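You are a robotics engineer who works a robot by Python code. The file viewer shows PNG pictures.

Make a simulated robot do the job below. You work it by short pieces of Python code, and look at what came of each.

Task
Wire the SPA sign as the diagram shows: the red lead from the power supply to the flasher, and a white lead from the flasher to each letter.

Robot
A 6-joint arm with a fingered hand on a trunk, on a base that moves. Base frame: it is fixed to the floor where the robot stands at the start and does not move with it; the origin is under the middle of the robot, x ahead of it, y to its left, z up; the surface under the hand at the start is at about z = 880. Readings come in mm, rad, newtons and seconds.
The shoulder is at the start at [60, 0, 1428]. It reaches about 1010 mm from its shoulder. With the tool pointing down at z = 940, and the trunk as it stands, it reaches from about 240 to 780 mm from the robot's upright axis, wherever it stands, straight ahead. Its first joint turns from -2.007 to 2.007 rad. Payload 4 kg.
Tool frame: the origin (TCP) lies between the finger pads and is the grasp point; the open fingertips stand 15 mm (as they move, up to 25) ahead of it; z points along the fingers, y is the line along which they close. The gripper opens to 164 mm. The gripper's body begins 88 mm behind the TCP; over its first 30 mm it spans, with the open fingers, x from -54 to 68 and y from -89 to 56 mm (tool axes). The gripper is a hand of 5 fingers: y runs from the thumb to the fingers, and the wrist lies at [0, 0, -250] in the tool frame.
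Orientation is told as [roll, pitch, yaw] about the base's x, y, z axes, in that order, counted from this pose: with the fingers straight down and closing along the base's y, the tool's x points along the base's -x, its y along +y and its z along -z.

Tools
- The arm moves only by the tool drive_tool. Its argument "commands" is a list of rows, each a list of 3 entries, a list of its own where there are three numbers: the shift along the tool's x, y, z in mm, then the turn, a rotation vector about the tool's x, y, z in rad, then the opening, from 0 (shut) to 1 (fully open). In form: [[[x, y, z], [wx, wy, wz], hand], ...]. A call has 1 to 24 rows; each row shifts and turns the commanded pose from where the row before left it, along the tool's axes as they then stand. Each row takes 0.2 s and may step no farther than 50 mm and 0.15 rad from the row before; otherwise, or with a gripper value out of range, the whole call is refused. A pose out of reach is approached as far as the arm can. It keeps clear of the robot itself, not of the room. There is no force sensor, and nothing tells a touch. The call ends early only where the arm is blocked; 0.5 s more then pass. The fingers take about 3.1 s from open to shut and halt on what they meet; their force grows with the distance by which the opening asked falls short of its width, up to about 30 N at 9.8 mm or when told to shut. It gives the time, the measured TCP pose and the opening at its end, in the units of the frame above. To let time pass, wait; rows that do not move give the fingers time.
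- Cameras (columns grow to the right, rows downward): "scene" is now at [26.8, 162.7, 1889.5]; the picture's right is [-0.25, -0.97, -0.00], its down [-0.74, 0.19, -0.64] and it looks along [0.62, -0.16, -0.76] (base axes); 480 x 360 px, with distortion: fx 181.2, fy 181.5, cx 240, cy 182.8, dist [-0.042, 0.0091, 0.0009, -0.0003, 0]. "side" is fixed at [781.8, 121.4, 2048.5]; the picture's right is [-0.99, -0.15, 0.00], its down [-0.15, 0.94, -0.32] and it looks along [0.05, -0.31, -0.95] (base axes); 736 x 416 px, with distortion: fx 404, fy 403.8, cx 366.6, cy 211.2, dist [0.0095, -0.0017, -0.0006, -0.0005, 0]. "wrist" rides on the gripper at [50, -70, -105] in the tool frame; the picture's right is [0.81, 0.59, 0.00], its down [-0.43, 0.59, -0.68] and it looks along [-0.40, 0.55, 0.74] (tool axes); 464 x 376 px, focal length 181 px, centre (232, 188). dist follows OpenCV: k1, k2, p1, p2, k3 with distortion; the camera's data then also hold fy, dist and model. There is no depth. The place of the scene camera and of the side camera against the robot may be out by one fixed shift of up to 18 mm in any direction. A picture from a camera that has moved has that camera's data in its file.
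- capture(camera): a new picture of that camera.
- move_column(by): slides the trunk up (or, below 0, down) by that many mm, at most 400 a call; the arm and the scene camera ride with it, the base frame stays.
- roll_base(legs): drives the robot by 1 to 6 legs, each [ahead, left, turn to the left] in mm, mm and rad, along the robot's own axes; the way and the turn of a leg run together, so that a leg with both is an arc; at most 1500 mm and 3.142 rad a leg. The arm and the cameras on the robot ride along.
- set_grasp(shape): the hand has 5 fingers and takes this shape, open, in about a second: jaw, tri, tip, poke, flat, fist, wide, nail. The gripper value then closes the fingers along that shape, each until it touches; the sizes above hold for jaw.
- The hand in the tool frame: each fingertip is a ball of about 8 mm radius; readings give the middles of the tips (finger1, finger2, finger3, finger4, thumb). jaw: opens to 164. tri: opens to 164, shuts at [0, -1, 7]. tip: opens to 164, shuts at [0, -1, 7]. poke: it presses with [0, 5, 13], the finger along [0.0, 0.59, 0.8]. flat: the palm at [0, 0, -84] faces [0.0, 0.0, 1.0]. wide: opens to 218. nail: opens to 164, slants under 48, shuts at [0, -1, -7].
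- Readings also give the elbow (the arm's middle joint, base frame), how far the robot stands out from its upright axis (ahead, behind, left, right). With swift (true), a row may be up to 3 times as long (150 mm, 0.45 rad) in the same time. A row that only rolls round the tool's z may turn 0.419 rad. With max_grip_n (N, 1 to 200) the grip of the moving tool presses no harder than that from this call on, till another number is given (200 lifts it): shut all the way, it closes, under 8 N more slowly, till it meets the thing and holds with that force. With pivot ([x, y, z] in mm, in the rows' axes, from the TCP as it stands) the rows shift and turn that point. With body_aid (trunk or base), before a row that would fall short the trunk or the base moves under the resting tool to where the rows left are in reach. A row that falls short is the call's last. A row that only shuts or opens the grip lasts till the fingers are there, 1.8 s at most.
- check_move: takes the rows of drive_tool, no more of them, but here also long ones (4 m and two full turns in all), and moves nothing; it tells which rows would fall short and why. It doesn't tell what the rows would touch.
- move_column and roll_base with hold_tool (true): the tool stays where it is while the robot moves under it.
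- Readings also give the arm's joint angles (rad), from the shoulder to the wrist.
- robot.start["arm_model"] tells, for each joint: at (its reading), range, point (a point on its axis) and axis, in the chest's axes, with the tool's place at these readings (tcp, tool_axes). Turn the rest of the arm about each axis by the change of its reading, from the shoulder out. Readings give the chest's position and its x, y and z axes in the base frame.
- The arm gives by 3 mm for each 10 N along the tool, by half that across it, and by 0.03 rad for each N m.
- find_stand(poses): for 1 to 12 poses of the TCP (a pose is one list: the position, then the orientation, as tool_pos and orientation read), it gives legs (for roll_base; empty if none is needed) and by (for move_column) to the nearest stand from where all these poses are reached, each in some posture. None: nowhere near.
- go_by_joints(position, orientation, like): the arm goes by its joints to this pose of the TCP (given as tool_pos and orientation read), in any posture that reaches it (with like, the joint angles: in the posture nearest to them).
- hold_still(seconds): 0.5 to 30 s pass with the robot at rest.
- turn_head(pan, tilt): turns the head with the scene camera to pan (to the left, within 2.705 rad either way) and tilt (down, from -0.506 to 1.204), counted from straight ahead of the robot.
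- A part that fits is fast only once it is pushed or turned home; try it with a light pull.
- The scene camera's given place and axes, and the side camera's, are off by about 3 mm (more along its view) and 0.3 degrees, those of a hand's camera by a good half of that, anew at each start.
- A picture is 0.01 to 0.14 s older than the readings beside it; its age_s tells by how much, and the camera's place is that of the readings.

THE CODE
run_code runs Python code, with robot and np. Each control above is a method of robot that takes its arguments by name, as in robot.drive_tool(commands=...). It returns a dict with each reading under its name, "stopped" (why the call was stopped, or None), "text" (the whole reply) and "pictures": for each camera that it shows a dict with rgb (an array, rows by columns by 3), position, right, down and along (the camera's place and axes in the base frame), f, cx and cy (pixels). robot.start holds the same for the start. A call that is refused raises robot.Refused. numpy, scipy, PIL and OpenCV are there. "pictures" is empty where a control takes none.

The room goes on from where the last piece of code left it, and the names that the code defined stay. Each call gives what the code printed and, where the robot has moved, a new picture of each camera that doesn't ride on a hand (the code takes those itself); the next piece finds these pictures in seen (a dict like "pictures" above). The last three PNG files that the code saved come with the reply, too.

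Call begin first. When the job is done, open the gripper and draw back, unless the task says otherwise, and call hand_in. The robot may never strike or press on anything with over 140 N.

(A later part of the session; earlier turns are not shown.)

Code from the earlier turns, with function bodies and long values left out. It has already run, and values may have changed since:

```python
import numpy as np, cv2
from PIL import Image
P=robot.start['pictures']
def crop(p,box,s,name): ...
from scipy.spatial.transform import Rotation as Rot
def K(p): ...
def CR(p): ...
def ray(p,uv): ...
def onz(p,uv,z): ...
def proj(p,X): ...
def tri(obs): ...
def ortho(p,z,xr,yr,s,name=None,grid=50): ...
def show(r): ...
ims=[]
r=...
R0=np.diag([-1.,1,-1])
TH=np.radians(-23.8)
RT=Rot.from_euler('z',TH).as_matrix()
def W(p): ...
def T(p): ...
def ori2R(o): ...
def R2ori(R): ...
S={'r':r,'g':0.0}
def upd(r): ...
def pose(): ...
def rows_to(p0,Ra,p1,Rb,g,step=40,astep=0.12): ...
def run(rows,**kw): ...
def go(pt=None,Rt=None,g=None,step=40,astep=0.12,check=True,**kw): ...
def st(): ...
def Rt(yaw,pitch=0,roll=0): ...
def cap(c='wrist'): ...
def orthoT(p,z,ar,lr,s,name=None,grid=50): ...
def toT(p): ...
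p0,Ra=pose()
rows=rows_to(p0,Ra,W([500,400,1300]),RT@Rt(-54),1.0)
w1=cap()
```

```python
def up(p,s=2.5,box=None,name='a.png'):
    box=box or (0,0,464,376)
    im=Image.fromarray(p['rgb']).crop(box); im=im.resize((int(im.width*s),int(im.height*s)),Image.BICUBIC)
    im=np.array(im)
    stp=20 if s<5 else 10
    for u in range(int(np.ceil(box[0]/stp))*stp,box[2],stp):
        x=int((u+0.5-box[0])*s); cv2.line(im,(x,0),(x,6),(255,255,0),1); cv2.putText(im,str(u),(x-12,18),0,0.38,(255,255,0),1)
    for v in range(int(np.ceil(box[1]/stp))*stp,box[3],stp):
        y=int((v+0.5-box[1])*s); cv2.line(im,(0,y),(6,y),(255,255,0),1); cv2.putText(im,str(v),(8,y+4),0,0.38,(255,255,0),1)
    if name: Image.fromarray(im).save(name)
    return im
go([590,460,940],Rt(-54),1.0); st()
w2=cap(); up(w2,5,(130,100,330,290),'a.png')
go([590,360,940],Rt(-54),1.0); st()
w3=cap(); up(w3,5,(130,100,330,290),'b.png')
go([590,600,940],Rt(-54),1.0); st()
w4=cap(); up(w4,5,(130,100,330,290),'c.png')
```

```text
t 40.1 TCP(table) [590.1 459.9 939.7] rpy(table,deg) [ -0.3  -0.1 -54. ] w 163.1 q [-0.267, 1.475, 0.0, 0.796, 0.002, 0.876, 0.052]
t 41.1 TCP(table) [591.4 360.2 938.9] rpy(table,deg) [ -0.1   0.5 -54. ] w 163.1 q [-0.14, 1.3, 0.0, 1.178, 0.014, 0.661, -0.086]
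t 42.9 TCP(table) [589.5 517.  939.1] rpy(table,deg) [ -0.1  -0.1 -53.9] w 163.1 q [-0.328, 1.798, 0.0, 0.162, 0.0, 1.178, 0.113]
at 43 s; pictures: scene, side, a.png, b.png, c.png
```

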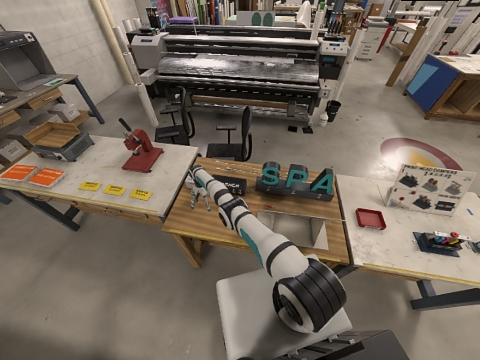

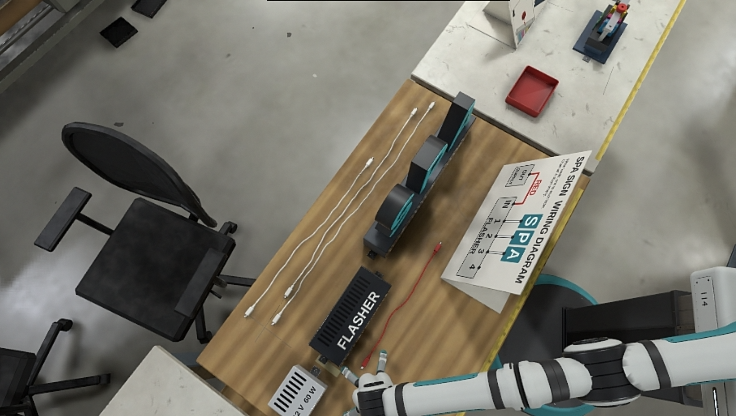

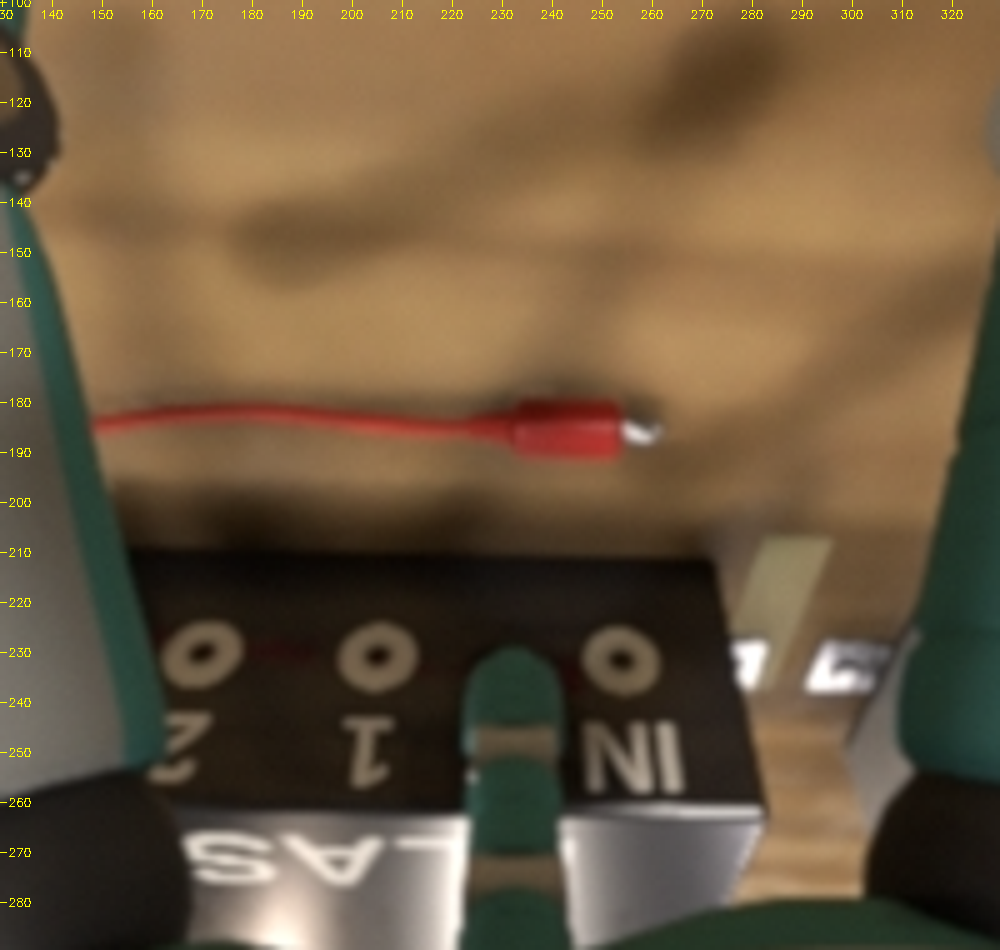

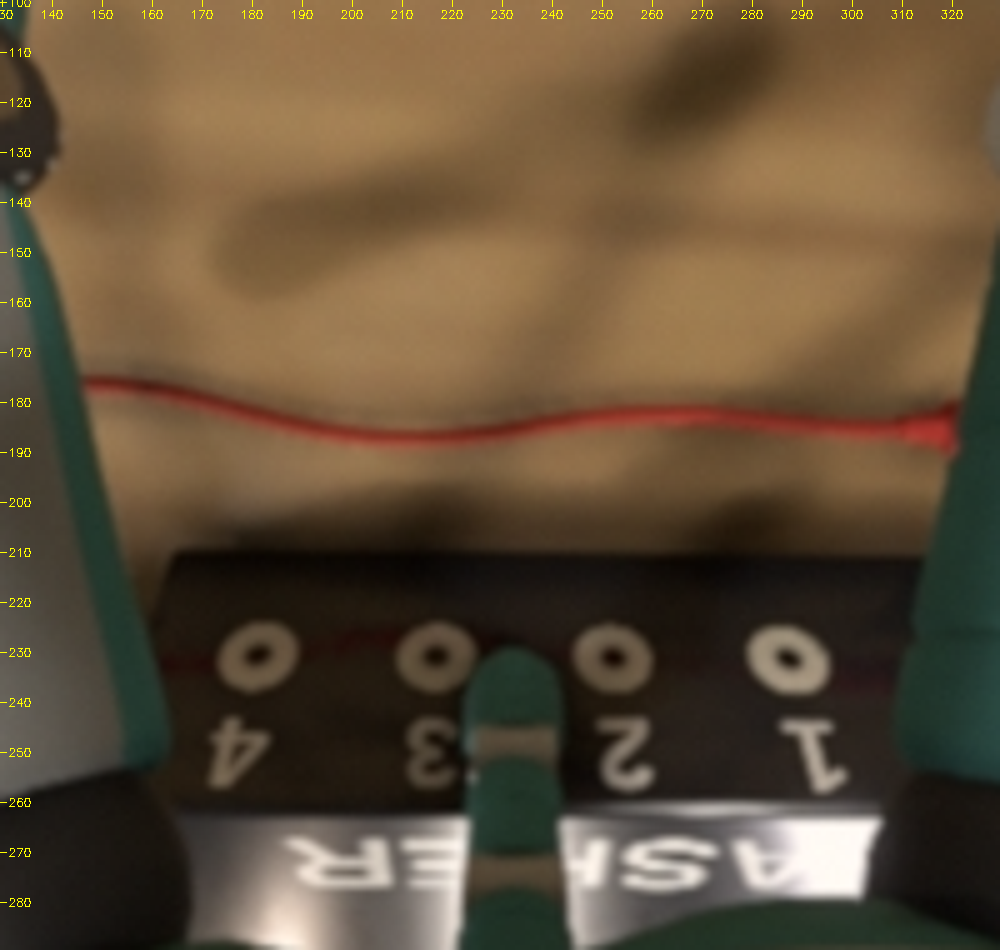

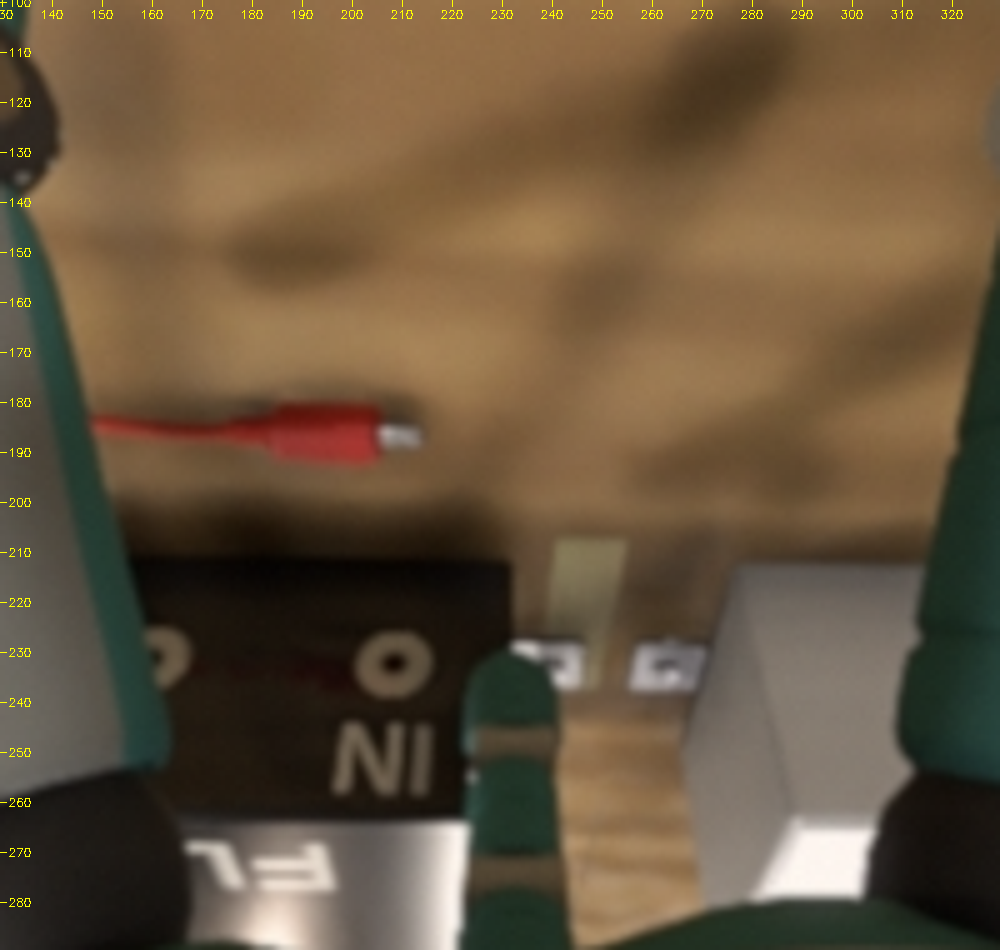

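```python
def triT(obs):
    X,res=tri(obs); return np.round(T(X),1),[x.tolist() for x in res]
print('IN',triT([(w2,(253.5,231.3)),(w4,(207.8,231.7)),(w1,(675/2.5-.5,469/2.5-.5))]))
print('1',triT([(w2,(204.7,230.3)),(w3,(287.1,231.0)),(w1,(591/2.5-.5,468/2.5-.5))]))
print('2',triT([(w2,(169.6,229.7)),(w3,(251.8,230.6)),(w1,(530/2.5-.5,467/2.5-.5))]))
print('3',triT([(w3,(216.5,230.3)),(w1,(470/2.5-.5,466/2.5-.5))]))
print('4',triT([(w3,(180.8,230.3)),(w1,(409/2.5-.5,465/2.5-.5))]))
print('bottom corner',triT([(w2,(272,211.5)),(w4,(231.5,211.7)),(w1,(706/2.5-.5,442/2.5-.5))]))
print('top corner',triT([(w2,(282,263)),(w1,(724/2.5-.5,510/2.5-.5))]))
print('tape',triT([(w2,(295.5,207)),(w4,(254.7,207.3)),(w1,(746/2.5-.5,433/2.5-.5))]))
print('plug front',triT([(w2,(253.5,185.3)),(w4,(205,186.2)),(w1,(674/2.5-.5,388/2.5-.5))]))
print('plug back',triT([(w2,(232.3,185)),(w4,(183.5,185.8))]))
print('plug tip',triT([(w2,(261,185.6)),(w4,(213,186.4))]))
up(w2,14,(210,165,280,205),'a.png');up(w4,14,(160,165,230,205),'b.png')
```

```text
IN (array([692.4, 486.7, 917.5]), [[0.2, 0.1], [0.3, 0.4], [-0.3, -0.3]])
1 (array([692.9, 427.2, 916.4]), [[0.3, 0.2], [-0.0, 0.1], [-0.2, -0.2]])
2 (array([692.1, 384. , 916.2]), [[0.1, 0.0], [-0.1, 0.2], [0.0, -0.2]])
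3 (array([692.1, 341. , 915.2]), [[-0.2, 0.1], [0.1, -0.1]])
4 (array([690.5, 298.1, 915.9]), [[-0.2, 0.1], [0.2, -0.1]])
bottom corner (array([695.1, 515.6, 883.7]), [[0.6, 0.1], [0.2, 0.5], [-0.6, -0.4]])
top corner (array([694.7, 514. , 955.6]), [[-0.1, -0.0], [0.1, 0.0]])
tape (array([690.6, 547.3, 879.1]), [[0.2, -0.0], [0.1, 0.2], [-0.2, -0.1]])
plug front (array([644.5, 484.7, 887.2]), [[-0.4, 0.1], [0.3, 0.3], [0.1, -0.3]])
plug back (array([641.2, 460.4, 890.1]), [[-0.0, -0.2], [0.0, 0.2]])
plug tip (array([644.1, 493.7, 887.7]), [[-0.0, -0.1], [0.0, 0.1]])
at 43 s; pictures: a.png, b.png
```

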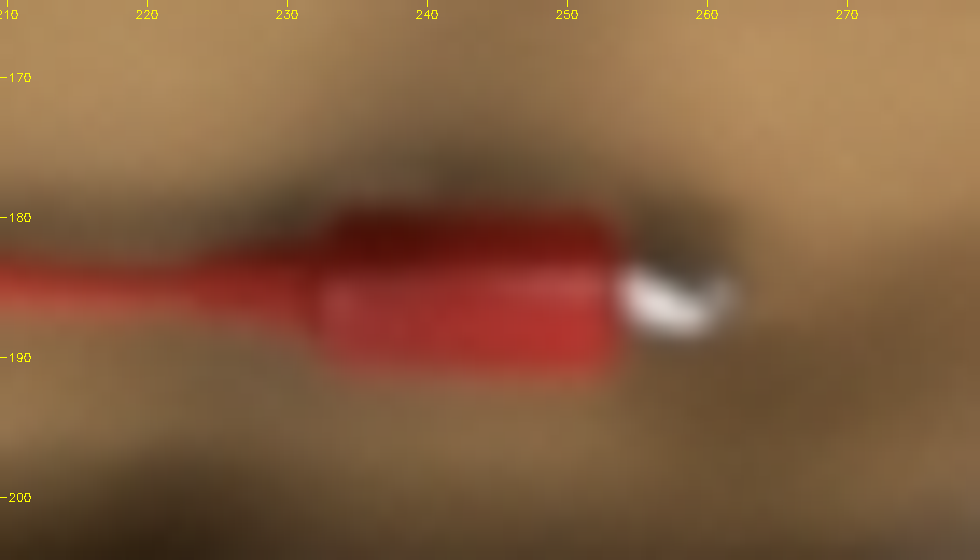

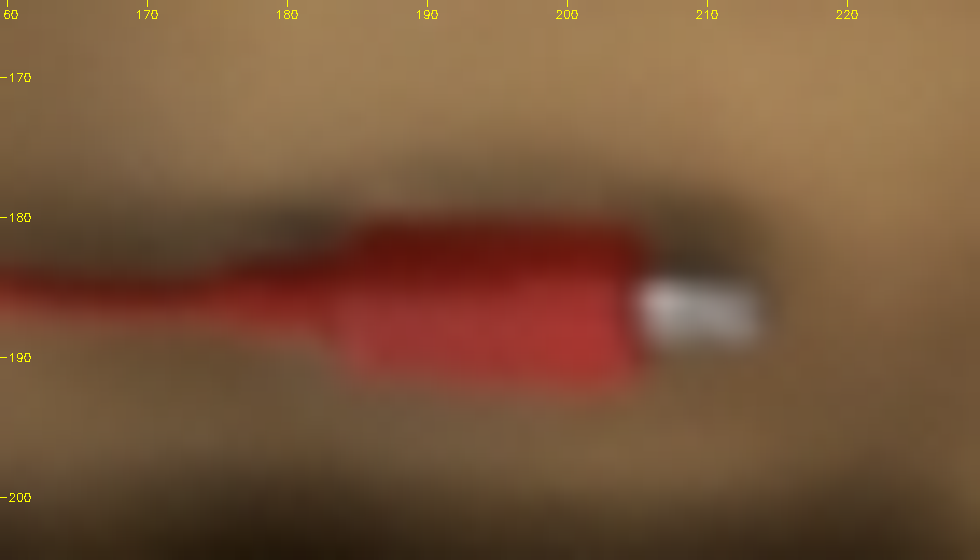

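```python
go([520,420,1050],Rt(-54),1.0); st()
upd(robot.set_grasp(shape='tri'))
def grip(g,n=2,**kw):
    S['g']=g
    r=upd(robot.drive_tool(commands=[[[0,0,0],[0,0,0],g]]*n,**kw)); return r
r=grip(30/164,3); print(r['gripper_width'],r['fingertips'])
wf=cap(); up(wf,4,(80,60,380,320),'a.png')
p,R=pose()
camT=dict(wf); camT['position']=R.T@(wf['position']-p)
for k in('right','down','along'): camT[k]=R.T@wf[k]
print({k:v for k,v in camT.items() if k!='rgb'})
print(proj(camT,np.array(r['fingertips'])))
```

```text
t 45.0 TCP(table) [ 515.8  416.8 1053.7] rpy(table,deg) [  0.2   0.  -53.8] w 163.1 q [-0.29, 0.983, 0.0, 1.471, 0.002, 0.681, 0.075]
30.6 [[109.3, -35.4, -6.8], [13.1, 18.3, 6.1], [-13.5, 19.4, 7.0], [-112.3, -36.8, -9.2], [0.6, -23.0, 6.0]]
{'position': array([  51.1218822 ,  -70.95495681, -103.51993656]), 'right': array([0.80873344, 0.58809417, 0.00089683]), 'down': array([-0.43176388,  0.59465375, -0.67823779]), 'along': array([-0.39949923,  0.54818358,  0.73484942]), 'f': 180.9, 'cx': 232.0, 'cy': 188.0, 'age_s': 0.041}
[[414.84507989   1.04792851]
 [259.30789228 181.92784219]
 [233.12593894 195.70972127]
 [ 99.86105382 219.73715214]
 [214.10484507 153.87192951]]
at 49 s; pictures: scene, side, a.png
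```

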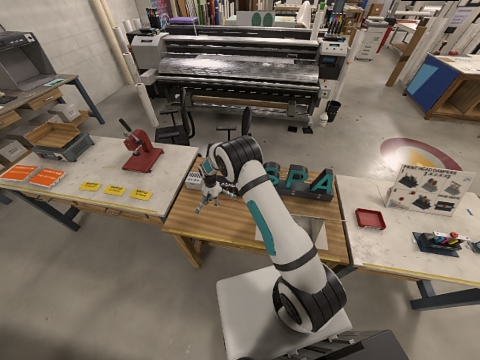

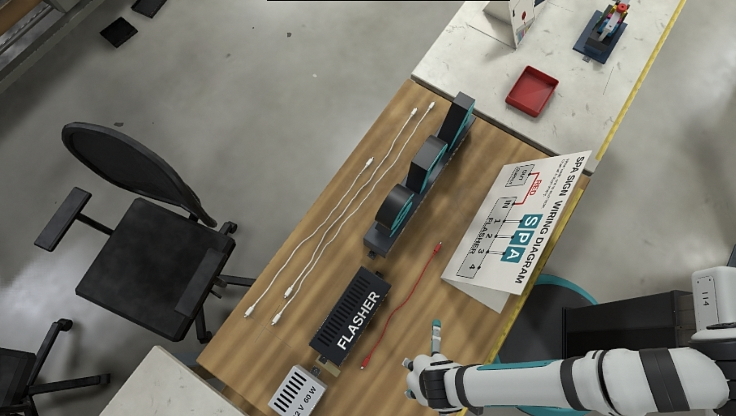

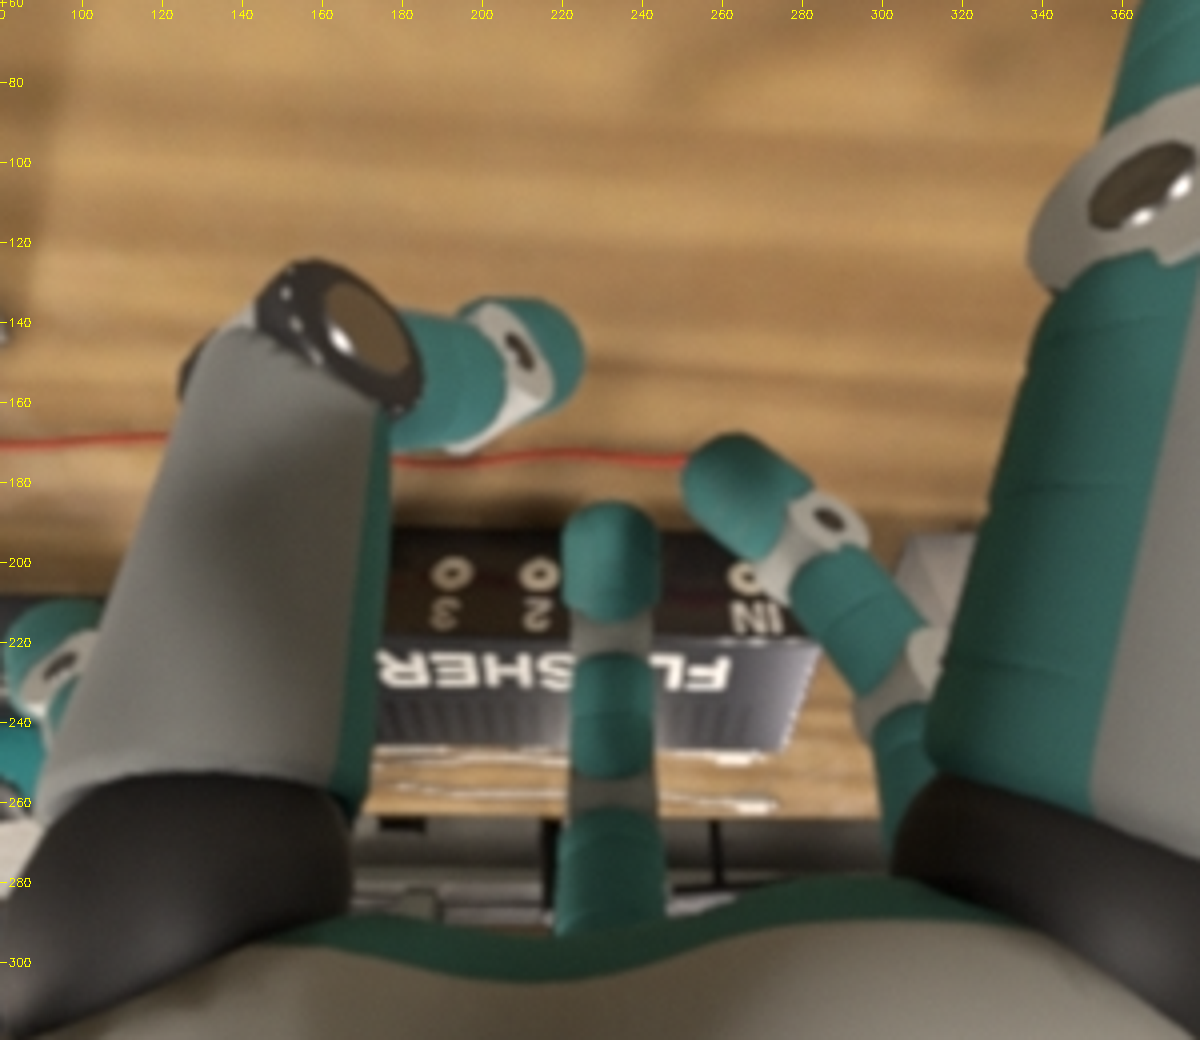

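```python
camT['position']=np.array([50.,-70,-105])
def inplane(uv,ang,off):
    e=np.array([np.cos(np.radians(ang)),np.sin(np.radians(ang)),0]); n=np.cross([0,0,1],e)
    o=camT['position']; n=n*np.sign(n@o)
    d=ray(camT,uv); t=(off-n@o)/(n@d); X=o+t*d
    return np.round([X@e,X[2]],1)
print('T PIP',inplane((171,144),-90,10),'T DIP',inplane((209,147),-90,8))
print('f2 DIP',inplane((286.5,189),54,8),'f2 PIP',inplane((317,226),54,10), 'tip',inplane((262,179),54,0))
print('f1 PIP',inplane((365,105),-18,10))
up(wf,2.2,None,'a.png')
```

```text
T PIP [ 55.5 -41.6] T DIP [ 34.8 -12.7]
f2 DIP [38.4 -8.2] f2 PIP [ 50.6 -39.4] tip [24.5  7.1]
f1 PIP [ 77.2 -50.8]
at 49 s; pictures: a.png
```

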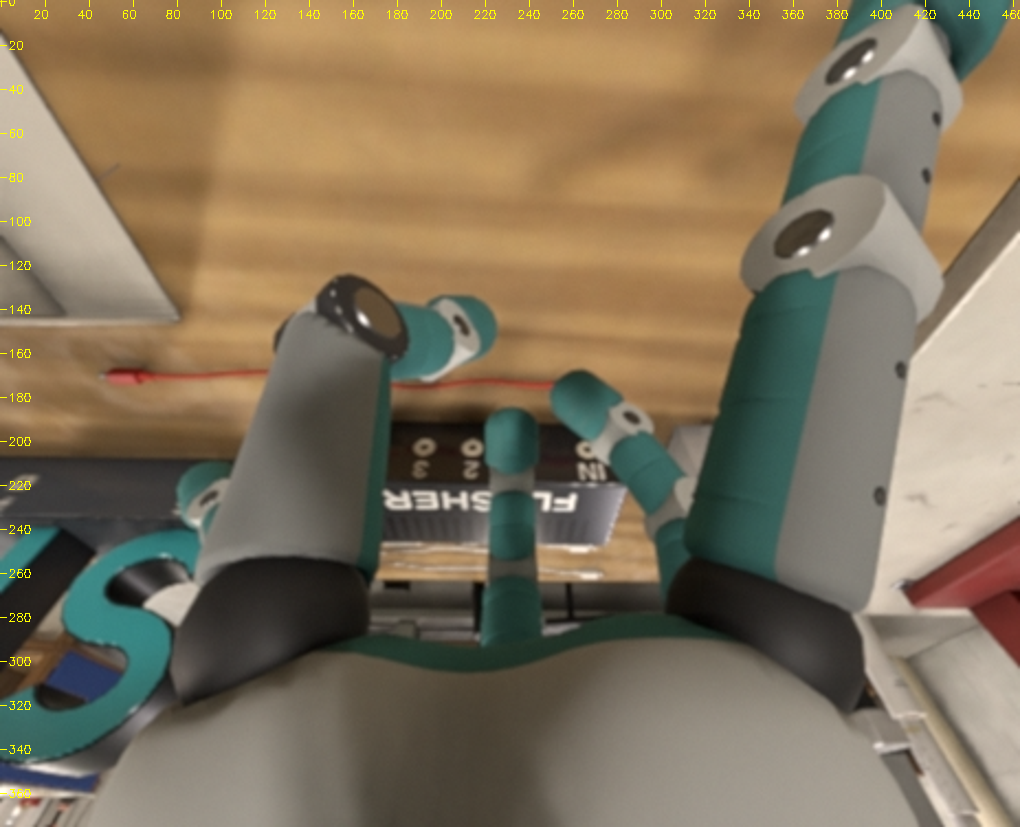

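```python
# keep own record of the commanded pose
S['cp'],S['cR']=pose()
def go(pt=None,Rt_=None,g=None,step=40,astep=0.12,chk=True,**kw):
    p0,Ra=S['cp'],S['cR']
    p1=p0 if pt is None else W(pt); Rb=Ra if Rt_ is None else RT@Rt_
    if g is None: g=S['g']
    rows=rows_to(p0,Ra,p1,Rb,g,step,astep)
    if chk and (np.linalg.norm(p1-p0)>30 or Rot.from_matrix(Ra.T@Rb).magnitude()>0.1):
        rr=rows if len(rows)<=24 else rows_to(p0,Ra,p1,Rb,g,max(step,np.linalg.norm(p1-p0)/23),max(astep,Rot.from_matrix(Ra.T@Rb).magnitude()/23))
        t=robot.check_move(commands=rr)['text']
        if 'every row is in reach' not in t: raise Exception(t)
    S['g']=g
    r=run(rows,**kw)
    S['cp'],S['cR']=p1,Rb
    p,R=pose(); e=np.linalg.norm(p-p1); ea=Rot.from_matrix(R.T@Rb).magnitude()
    if e>4 or ea>0.025 or r.get('stopped'):
        print('DEVIATION',np.round(T(p-p1),1),round(ea,3),r['text'][:300] if e>8 else '')
        if r.get('stopped') or e>8: S['cp'],S['cR']=p,R; raise Exception('deviation')
    return r
def sync(): S['cp'],S['cR']=pose()
upd(robot.set_grasp(shape='jaw')); S['g']=1.0
go([520,420,1260],Rt(-54),1.0)
go([620,-60,1260],Rt(-54),1.0); st()
s1=cap(); up(s1,2.2,None,'a.png')
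go([620,-160,1230],Rt(-220),1.0); st()
s2=cap(); Image.fromarray(s2['rgb'][::-1,::-1]).resize((464*3,376*3),Image.BICUBIC).save('b.png')
```

```text
t 56.2 TCP(table) [ 617.9  -59.3 1259.6] rpy(table,deg) [  0.1   0.1 -53.9] w 163.1 q [0.565, 0.538, 0.0, 1.651, 0.003, 0.949, -0.782]
t 62.3 TCP(table) [ 620.1 -160.6 1228.4] rpy(table,deg) [-1.000e-01  2.000e-01  1.398e+02] w 163.1 q [0.733, 0.642, 0.0, 1.562, 0.0, 0.932, 1.955]
at 62 s; pictures: scene, side, a.png, b.png
```

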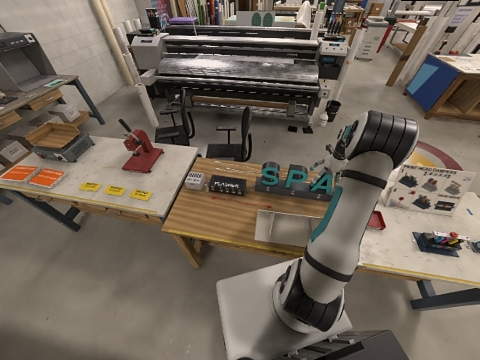

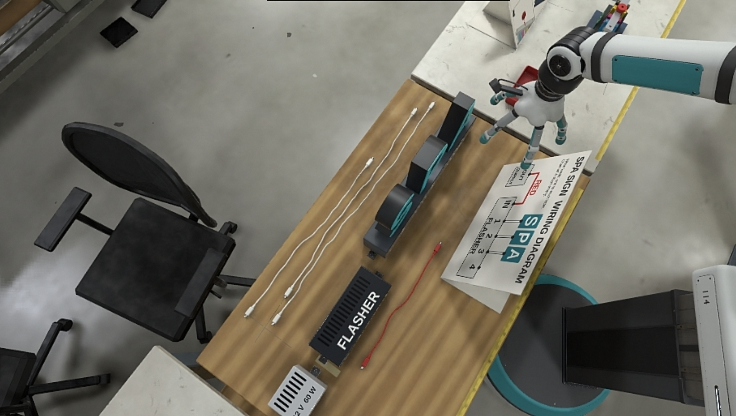

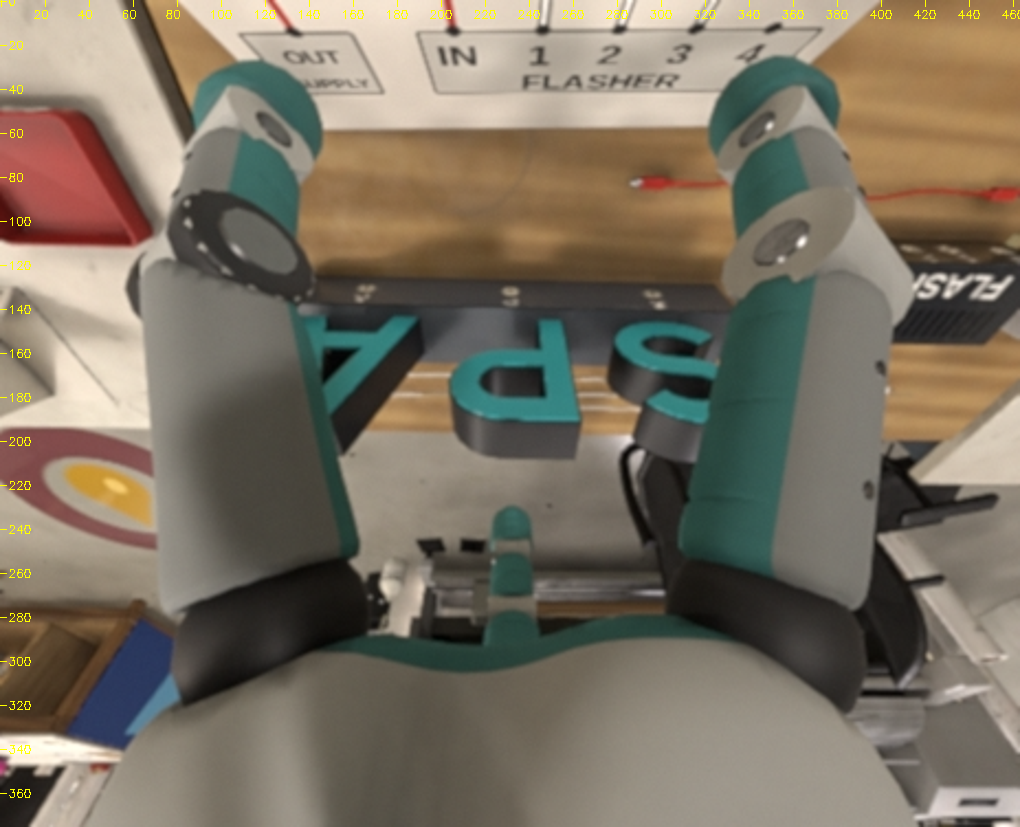

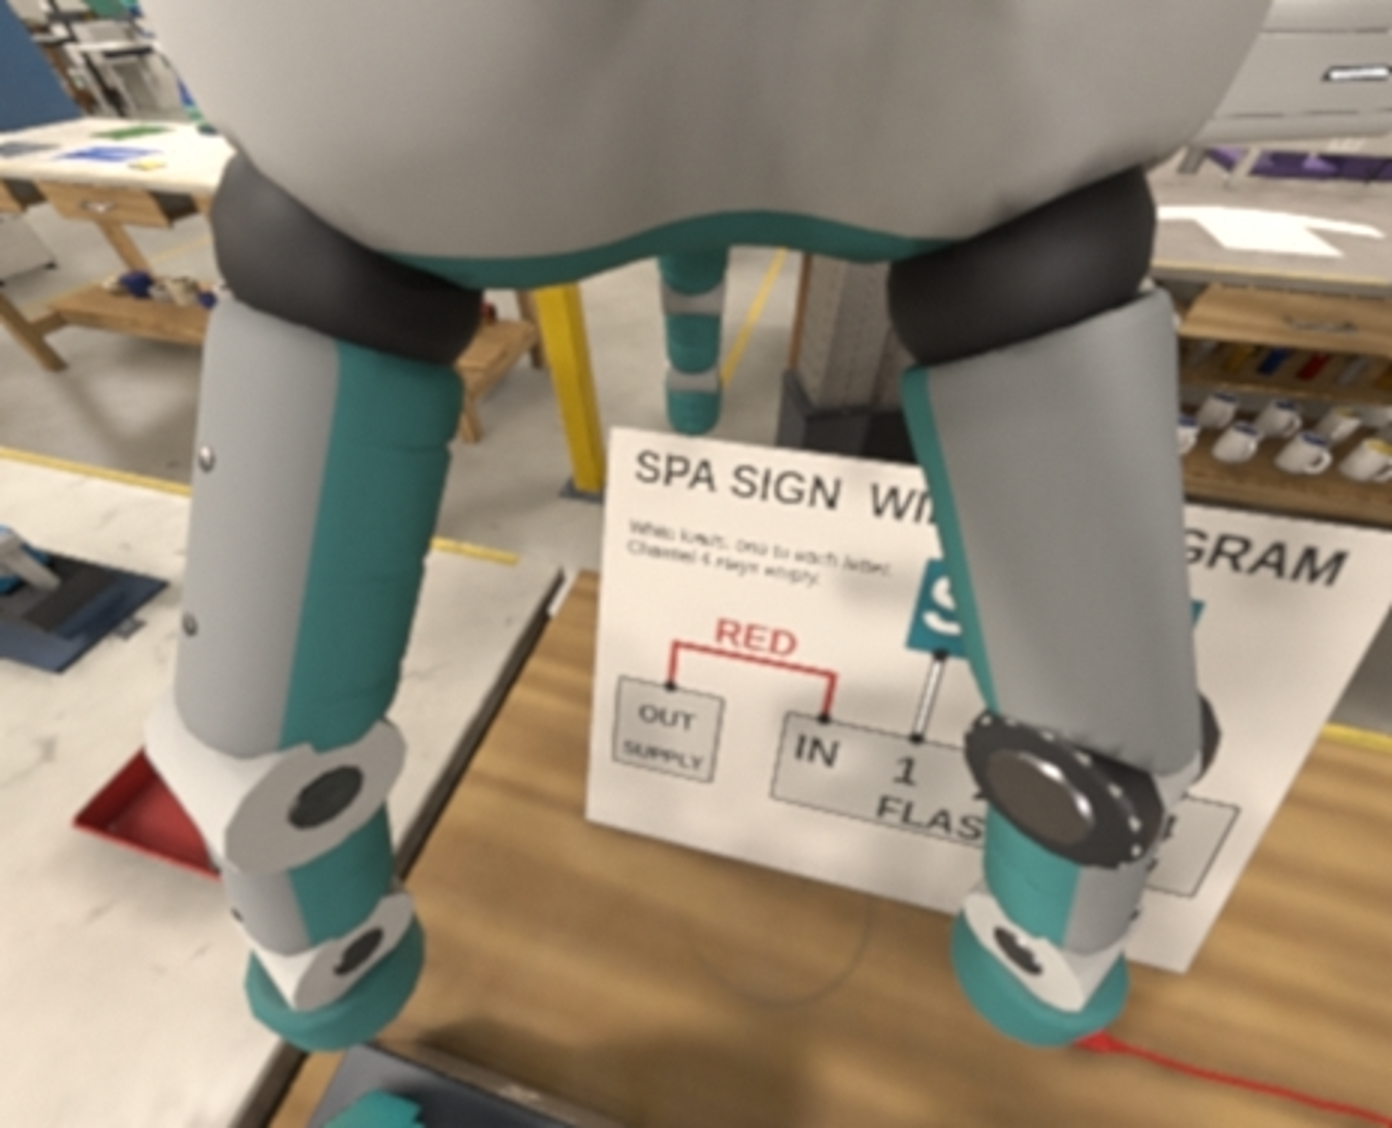

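```python
np.set_printoptions(suppress=True,linewidth=160)
sd=P['side']
print('card top R',triT([(s2,(463-(610/3-.33),375-(427/3-.33))),(sd,(420+858/5-.4,130+101/5-.4))]))
print('card bot R',triT([(s2,(463-(586/3-.33),375-(819/3-.33))),(sd,(420+415/5-.4,130+178/5-.4))]))
print('card bot L',triT([(s2,(463-(1185/3-.33),375-(972/3-.33))),(sd,(420+103/5-.4,130+738/5-.4))]))
print('P top front-left',triT([(s1,(578/2.2-.5,421/2.2-.5)),(sd,(200+680/3-.33,70+302/3-.33))]))
go([640,-200,1230],Rt(-54),1.0)
go([640,-200,1040],Rt(-54),1.0); st()
s3=cap(); 
go([640,-100,1040],Rt(-54),1.0); st()
s4=cap(); 
go([640,-20,1040],Rt(-54),1.0); st()
s5=cap(); 
go([640,70,1040],Rt(-54),1.0); st()
s6=cap(); 
Image.fromarray(np.vstack([np.hstack([up(s,3,(130,90,330,290),None) for s in pr]) for pr in((s3,s4),(s5,s6))])).save('a.png')
```

```text
card top R (array([ 448.2, -254.8, 1152.4]), [[0.1, 0.1], [-0.1, 0.1]])
card bot R (array([ 595.1, -250.7,  901.4]), [[-0.2, -1.3], [0.9, -0.1]])
card bot L (array([587.7, 157.6, 895.1]), [[-0.4, -0.9], [0.5, 0.2]])
P top front-left (array([ 764.1,   -4. , 1118.6]), [[-0.6, 0.6], [0.1, 0.6]])
t 70.5 TCP(table) [ 640.7 -202.6 1038.5] rpy(table,deg) [  0.2  -0.1 -54.2] w 163.1 q [0.784, 1.061, 0.0, 1.354, 0.003, 0.721, -0.997]
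t 71.8 TCP(table) [ 640.2  -98.5 1038.7] rpy(table,deg) [  0.2  -0.2 -54.2] w 163.1 q [0.625, 1.0, 0.0, 1.487, 0.002, 0.649, -0.834]
t 73.4 TCP(table) [ 638.9  -20.  1039.7] rpy(table,deg) [  0.2  -0.1 -54.2] w 163.1 q [0.494, 0.976, 0.0, 1.538, 0.002, 0.625, -0.705]
t 74.5 TCP(table) [ 639.5   69.3 1038.9] rpy(table,deg) [  0.1  -0.3 -54.2] w 163.1 q [0.337, 0.974, 0.0, 1.538, -0.003, 0.625, -0.545]
at 74 s; pictures: scene, side, a.png
```

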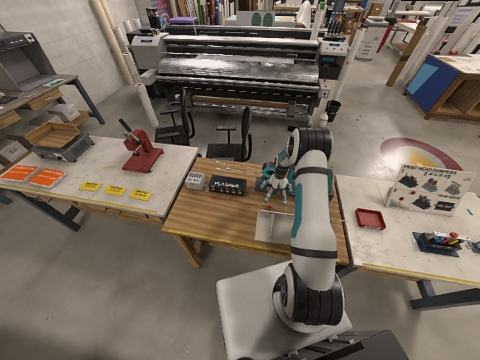

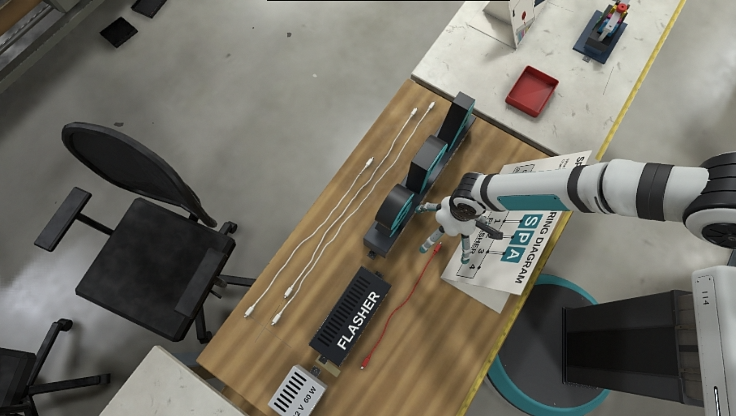

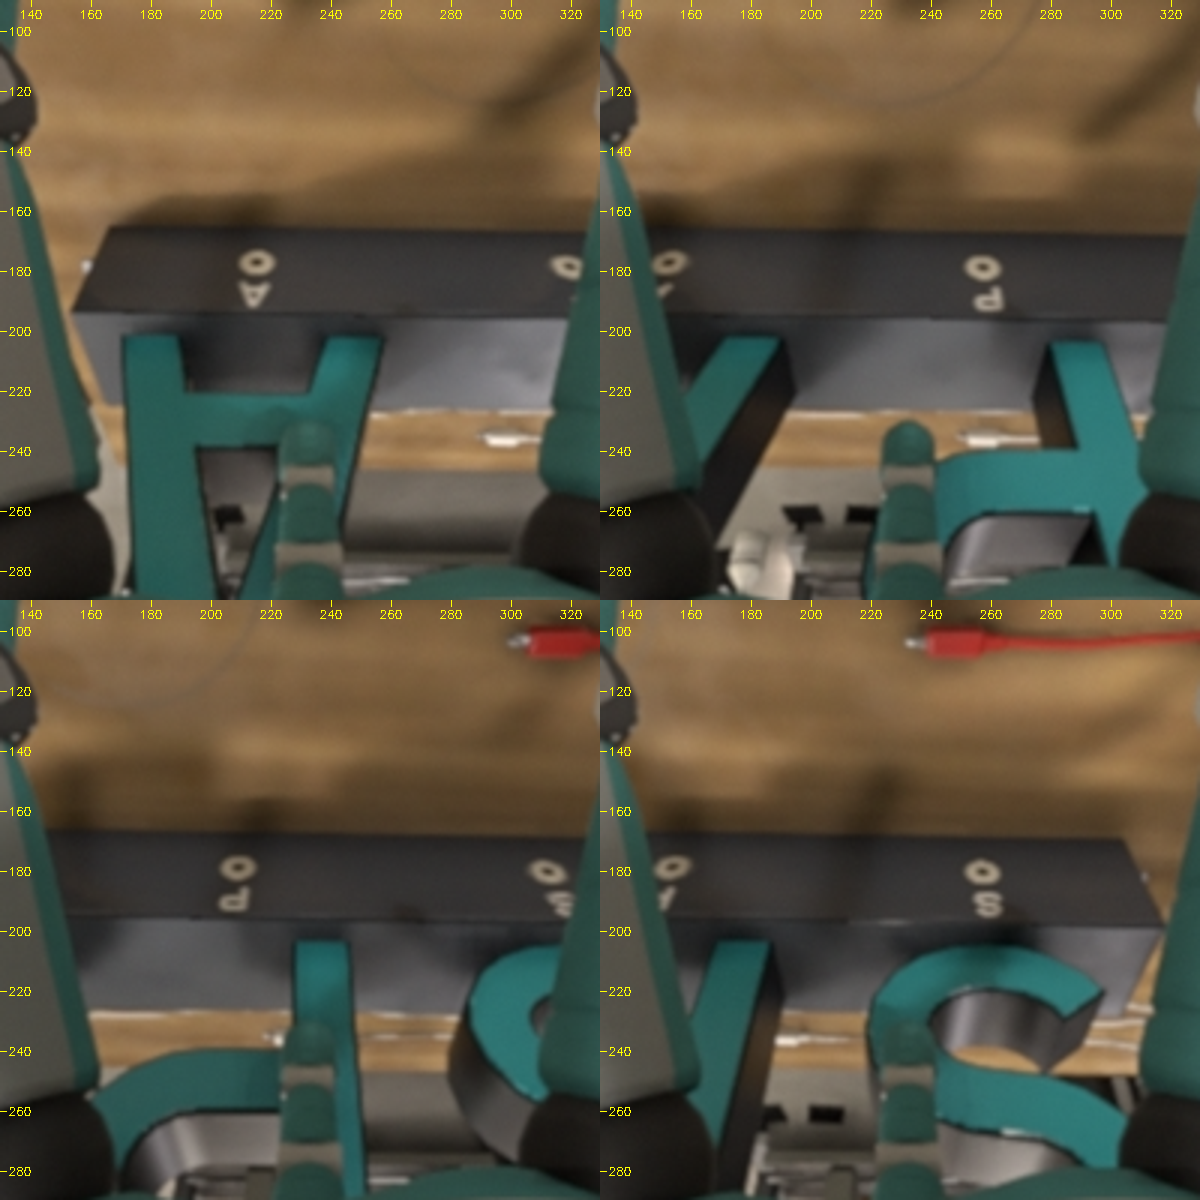

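```python
from scipy.optimize import least_squares
from scipy.ndimage import map_coordinates, gaussian_filter
def ringfit(p,uv,a0,ro=9.3,ri=3.3):
    q=toT(p); g=p['rgb'].astype(float).mean(2)
    def hit(uvs):
        d=ray(q,uvs); o=q['position']; return o+d*((a0-o[0])/d[...,0])[...,None]
    c0=hit(np.array(uv,float)); 
    u0,v0=int(round(uv[0])),int(round(uv[1])); n=16
    U,V=np.meshgrid(np.arange(u0-n,u0+n+1),np.arange(v0-n,v0+n+1))
    ss=3; Us,Vs=np.meshgrid(u0-n-0.5+(np.arange((2*n+1)*ss)+.5)/ss,v0-n-0.5+(np.arange((2*n+1)*ss)+.5)/ss)
    X=hit(np.c_[Us.ravel(),Vs.ravel()]); Xp=hit(np.c_[U.ravel(),V.ravel()].astype(float))
    m=np.hypot(Xp[:,1]-c0[1],Xp[:,2]-c0[2])<12.5
    obs=g[V,U].ravel()
    def f(x):
        r=np.hypot(X[:,1]-x[0],X[:,2]-x[1]); 
        im=(np.clip((x[2]-r)/0.5+.5,0,1)*np.clip((r-x[3])/0.5+.5,0,1)).reshape(Us.shape)
        im=gaussian_filter(im,ss*0.9)[1::ss,1::ss].ravel()
        A=np.c_[im,np.ones_like(im)][m]; k=np.linalg.lstsq(A,obs[m],rcond=None)[0]
        return A@k-obs[m]
    s=least_squares(f,[c0[1],c0[2],ro,ri],diff_step=None,x_scale=1.0)
    C=np.array([a0,s.x[0],s.x[1]])
    return proj(q,C),C,s.x[2:]
def socket(obs,a0):
    o=[];
    for p,uv in obs:
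        u,C,rr=ringfit(p,uv,a0); o.append((p,u)); print('   ',np.round(u,1),np.round(C,1),np.round(rr,1))
    print(triT(o)); return o
OB={}
OB['A']=socket([(s3,(215,176.5)),(s4,(152.5,177))],750)
OB['P']=socket([(s3,(318,178)),(s4,(257,178.5)),(s5,(208.5,178.5)),(s6,(153.5,178.5))],750)
OB['S']=socket([(s5,(311.5,179.5)),(s6,(256.5,179.7))],750)
OB['IN']=socket([(w2,(253.5,231.3)),(w4,(207.8,231.7)),(w1,(269.5,187.1))],692)
OB['1']=socket([(w2,(204.7,230.3)),(w3,(287.1,231.0)),(w1,(235.9,186.7))],692)
OB['2']=socket([(w2,(169.6,229.7)),(w3,(251.8,230.6)),(w1,(211.5,186.3)),(wf,(214,202.5))],692)
OB['3']=socket([(w3,(216.5,230.3)),(w1,(187.5,186)),(wf,(192,202.2))],692)
def ona(p,uv,a0):
    q=toT(p); d=ray(q,uv); o=q['position']; return np.round(o+d*((a0-o[0])/d[0]),1)
print('base top',ona(s4,(240,195.3),751),'bottom',ona(s4,(240,166.5),751))
print('letter foot',T(onz(s4,(290,203.5),955)))
```

```text
[215.3 177.1] [ 750.  -229.8  902.9] [9.8 3.9]
    [152.7 177.1] [ 750.  -236.2  902.3] [9.6 4. ]
(array([ 738.6, -228.1,  916.5]), [[-0.0, -0.1], [0.0, 0.1]])
    [318.7 178.5] [750.  -55.2 907.3] [8.6 3.1]
    [257.2 178.8] [750.  -57.3 907.9] [10.2  3.3]
    [208.9 178.8] [750.  -59.4 909.6] [10.1  3.6]
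    [153.6 178.7] [750.  -64.3 906.7] [9.7 3.6]
(array([744.1, -59.1, 914.9]), [[0.4, 0.2], [-0.3, -0.0], [-0.4, -0.7], [0.5, 0.4]])
    [312.1 180.2] [750.  113.6 913.7] [9.8 3.1]
    [257.  180.3] [750.  111.8 911.2] [9.8 3.5]
(array([745. , 110.6, 918.3]), [[0.0, -0.5], [-0.0, 0.5]])
    [253.8 231.6] [692.  486.9 918.1] [9.4 3.3]
    [208.3 232.3] [692.  487.1 918. ] [9.4 3.2]
    [269.3 187.4] [692.  486.5 919.7] [9.7 3. ]
(array([694.1, 487.1, 916.8]), [[-0.1, 0.1], [0.2, 0.2], [-0.1, -0.2]])
    [205.1 230.8] [692.  427.5 917.5] [9.6 3.3]
    [287.2 231.4] [692.  426.9 917.4] [9.6 3.1]
    [235.8 186.8] [692.  427.3 918.1] [10.1  3. ]
(array([693.3, 427.3, 916.6]), [[0.0, 0.0], [-0.0, 0.1], [0.0, -0.0]])
    [170.  230.3] [692.  384.5 917. ] [9.4 3.4]
    [252.1 231. ] [692.  384.5 916.5] [9.6 3.3]
    [211.6 186.4] [692.  384.1 916.9] [9.9 3.2]
    [214.6 203.3] [692.  382.9 915.8] [10.1  3. ]
(array([691.8, 384. , 916.7]), [[-0.4, -0.3], [-0.4, 0.0], [-0.0, -0.1], [0.5, 0.3]])
    [216.7 230.8] [692.  341.5 915.8] [9.6 3.4]
    [187.7 185.9] [692.  341.3 915.5] [10.   3.2]
    [192.7 202.7] [692.  339.6 914.4] [9.7 3.5]
(array([689.7, 341.4, 917.3]), [[-0.3, -0.0], [-0.3, -0.3], [0.5, 0.3]])
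base top [751.  -87.6 946.1] bottom [751.  -85.1 871.2]
letter foot [760.3012217  -10.70883604 955.        ]
at 74 s; pictures: none, as the robot has not moved
```

```python
go([600,70,1260],Rt(-54),1.0)
TH=np.radians(-24.7); RT=Rot.from_euler('z',TH).as_matrix()
for k,o in OB.items(): print(k,triT(o)[0])
r=upd(robot.roll_base(legs=[[0,0,float(TH)],[0,300,0]])); print(r['text']); sync(); st()
def basepos():
    r=S['r']; c=np.array(r['chest position']); ax=np.array(r['chest axes']); print('chest(table)',np.round(T(c),1),'heading',np.round(np.degrees(np.arctan2(*T(ax[0])[[1,0]])),1))
basepos()
```

```text
DEVIATION [-2.1  0.3 -3.7] 0.007 
A [ 742.1 -216.5  916.5]
P [744.9 -47.4 914.9]
S [743.2 122.3 918.3]
IN [686.4 497.9 916.8]
1 [686.5 438.2 916.6]
2 [685.7 394.8 916.7]
3 [684.3 352.2 917.3]
clock: 80.6
tool_pos: [569.9, -132.4, 1257.6]
orientation: [0.004, -0.003, -1.787]
gripper_width: 163.1
shape: jaw
fingertips: [[85.4, -28.2, 5.8], [53.4, 73.5, 6.3], [-52.6, 73.3, 6.9], [-86.1, -28.6, 5.9], [0.2, -89.6, 7.0]]
joint angles: [0.333, 0.48, 0.0, 1.747, 0.0, 0.909, -0.543]
elbow: [316.4, 103.8, 1723.2]
trunk travel left (down, up): [-957.0, 33.0]
robot x, y, heading: [120.9, 265.9, -0.43]
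stands out: [669.0, 334.0, 308.0, 308.0]
chest position: [122.6, 266.2, 1428.4]
chest axes: [[0.91, -0.4145, -0.0015], [0.4145, 0.91, -0.0006], [0.0016, -0.0001, 1.0]]
head pan, tilt: [-0.251, 0.871]
t 80.6 TCP(table) [ 573.1  117.9 1257.6] rpy(table,deg) [  0.2  -0.2 -77.7] w 163.1 q [0.333, 0.48, 0.0, 1.747, 0.0, 0.909, -0.543]
chest(table) [   0.1  293.1 1428.4] heading 0.2
at 81 s; pictures: scene, side
```

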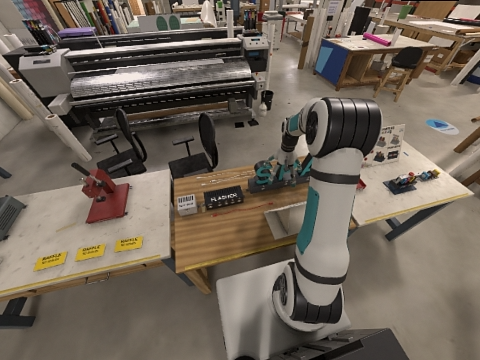

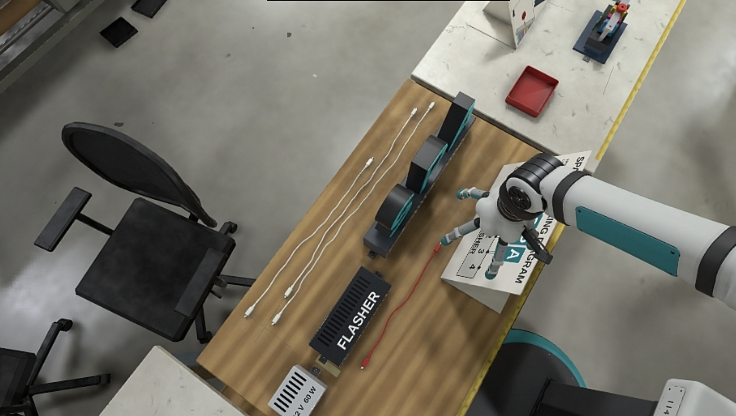

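```python
def go(pt=None,Rt_=None,g=None,step=40,astep=0.12,chk=True,blend=None,**kw):
    p0,Ra=S['cp'],S['cR']
    p1=p0 if pt is None else W(pt); Rb=Ra if Rt_ is None else RT@Rt_
    if g is None: g=S['g']
    rows=rows_to(p0,Ra,p1,Rb,g,step,astep)
    d=np.linalg.norm(p1-p0); da=Rot.from_matrix(Ra.T@Rb).magnitude()
    if chk and (d>30 or da>0.1):
        rr=rows if len(rows)<=24 else rows_to(p0,Ra,p1,Rb,g,max(step,d/23),max(astep,da/23))
        t=robot.check_move(commands=rr)['text']
        if 'every row is in reach' not in t: raise Exception(t)
    S['g']=g
    r=run(rows,**kw)
    p,R=pose(); e=np.linalg.norm(p-p1); ea=Rot.from_matrix(R.T@Rb).magnitude()
    if blend is None: blend=0.4 if (d>30 or da>0.1) else 0.0
    S['cp']=p1+blend*(p-p1); S['cR']=Rb@Rot.from_rotvec(blend*Rot.from_matrix(Rb.T@R).as_rotvec()).as_matrix()
    if e>4 or ea>0.025 or r.get('stopped'):
        print('DEVIATION',np.round(T(p-p1),1),round(ea,3),r['text'][:300] if e>8 else '')
        if r.get('stopped') or e>8: S['cp'],S['cR']=p,R; raise Exception('deviation')
    return r
go([560,450,1260],Rt(-54),1.0)
go([570,460,950],Rt(-54),1.0); st(); x1=cap()
go([570,600,950],Rt(-54),1.0); st(); x2=cap()
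go([570,680,950],Rt(-54),1.0); st(); x3=cap()
go([500,610,1000],Rt(-54),1.0); st(); x4=cap()
Image.fromarray(np.vstack([np.hstack([up(s,3,(130,110,330,310),None) for s in pr]) for pr in((x1,x2),(x3,x4))])).save('a.png')
```

```text
t 85.8 TCP(table) [571.6 461.1 947.7] rpy(table,deg) [  0.1  -0.1 -54.2] w 163.1 q [-0.312, 1.108, 0.0, 1.602, -0.003, 0.428, -0.307]
t 87.2 TCP(table) [571.1 598.4 948.1] rpy(table,deg) [ -0.1  -0.1 -54.2] w 163.1 q [-0.534, 1.199, 0.0, 1.372, -0.003, 0.569, -0.084]
t 88.3 TCP(table) [570.4 679.9 949.7] rpy(table,deg) [ -0.1  -0.2 -54.2] w 163.1 q [-0.642, 1.299, 0.0, 1.148, -0.003, 0.695, 0.024]
t 89.3 TCP(table) [501.  609.4 998.8] rpy(table,deg) [  0.1  -0.2 -53.7] w 163.1 q [-0.616, 0.991, 0.0, 1.662, -0.003, 0.485, -0.01]
at 89 s; pictures: scene, side, a.png
```

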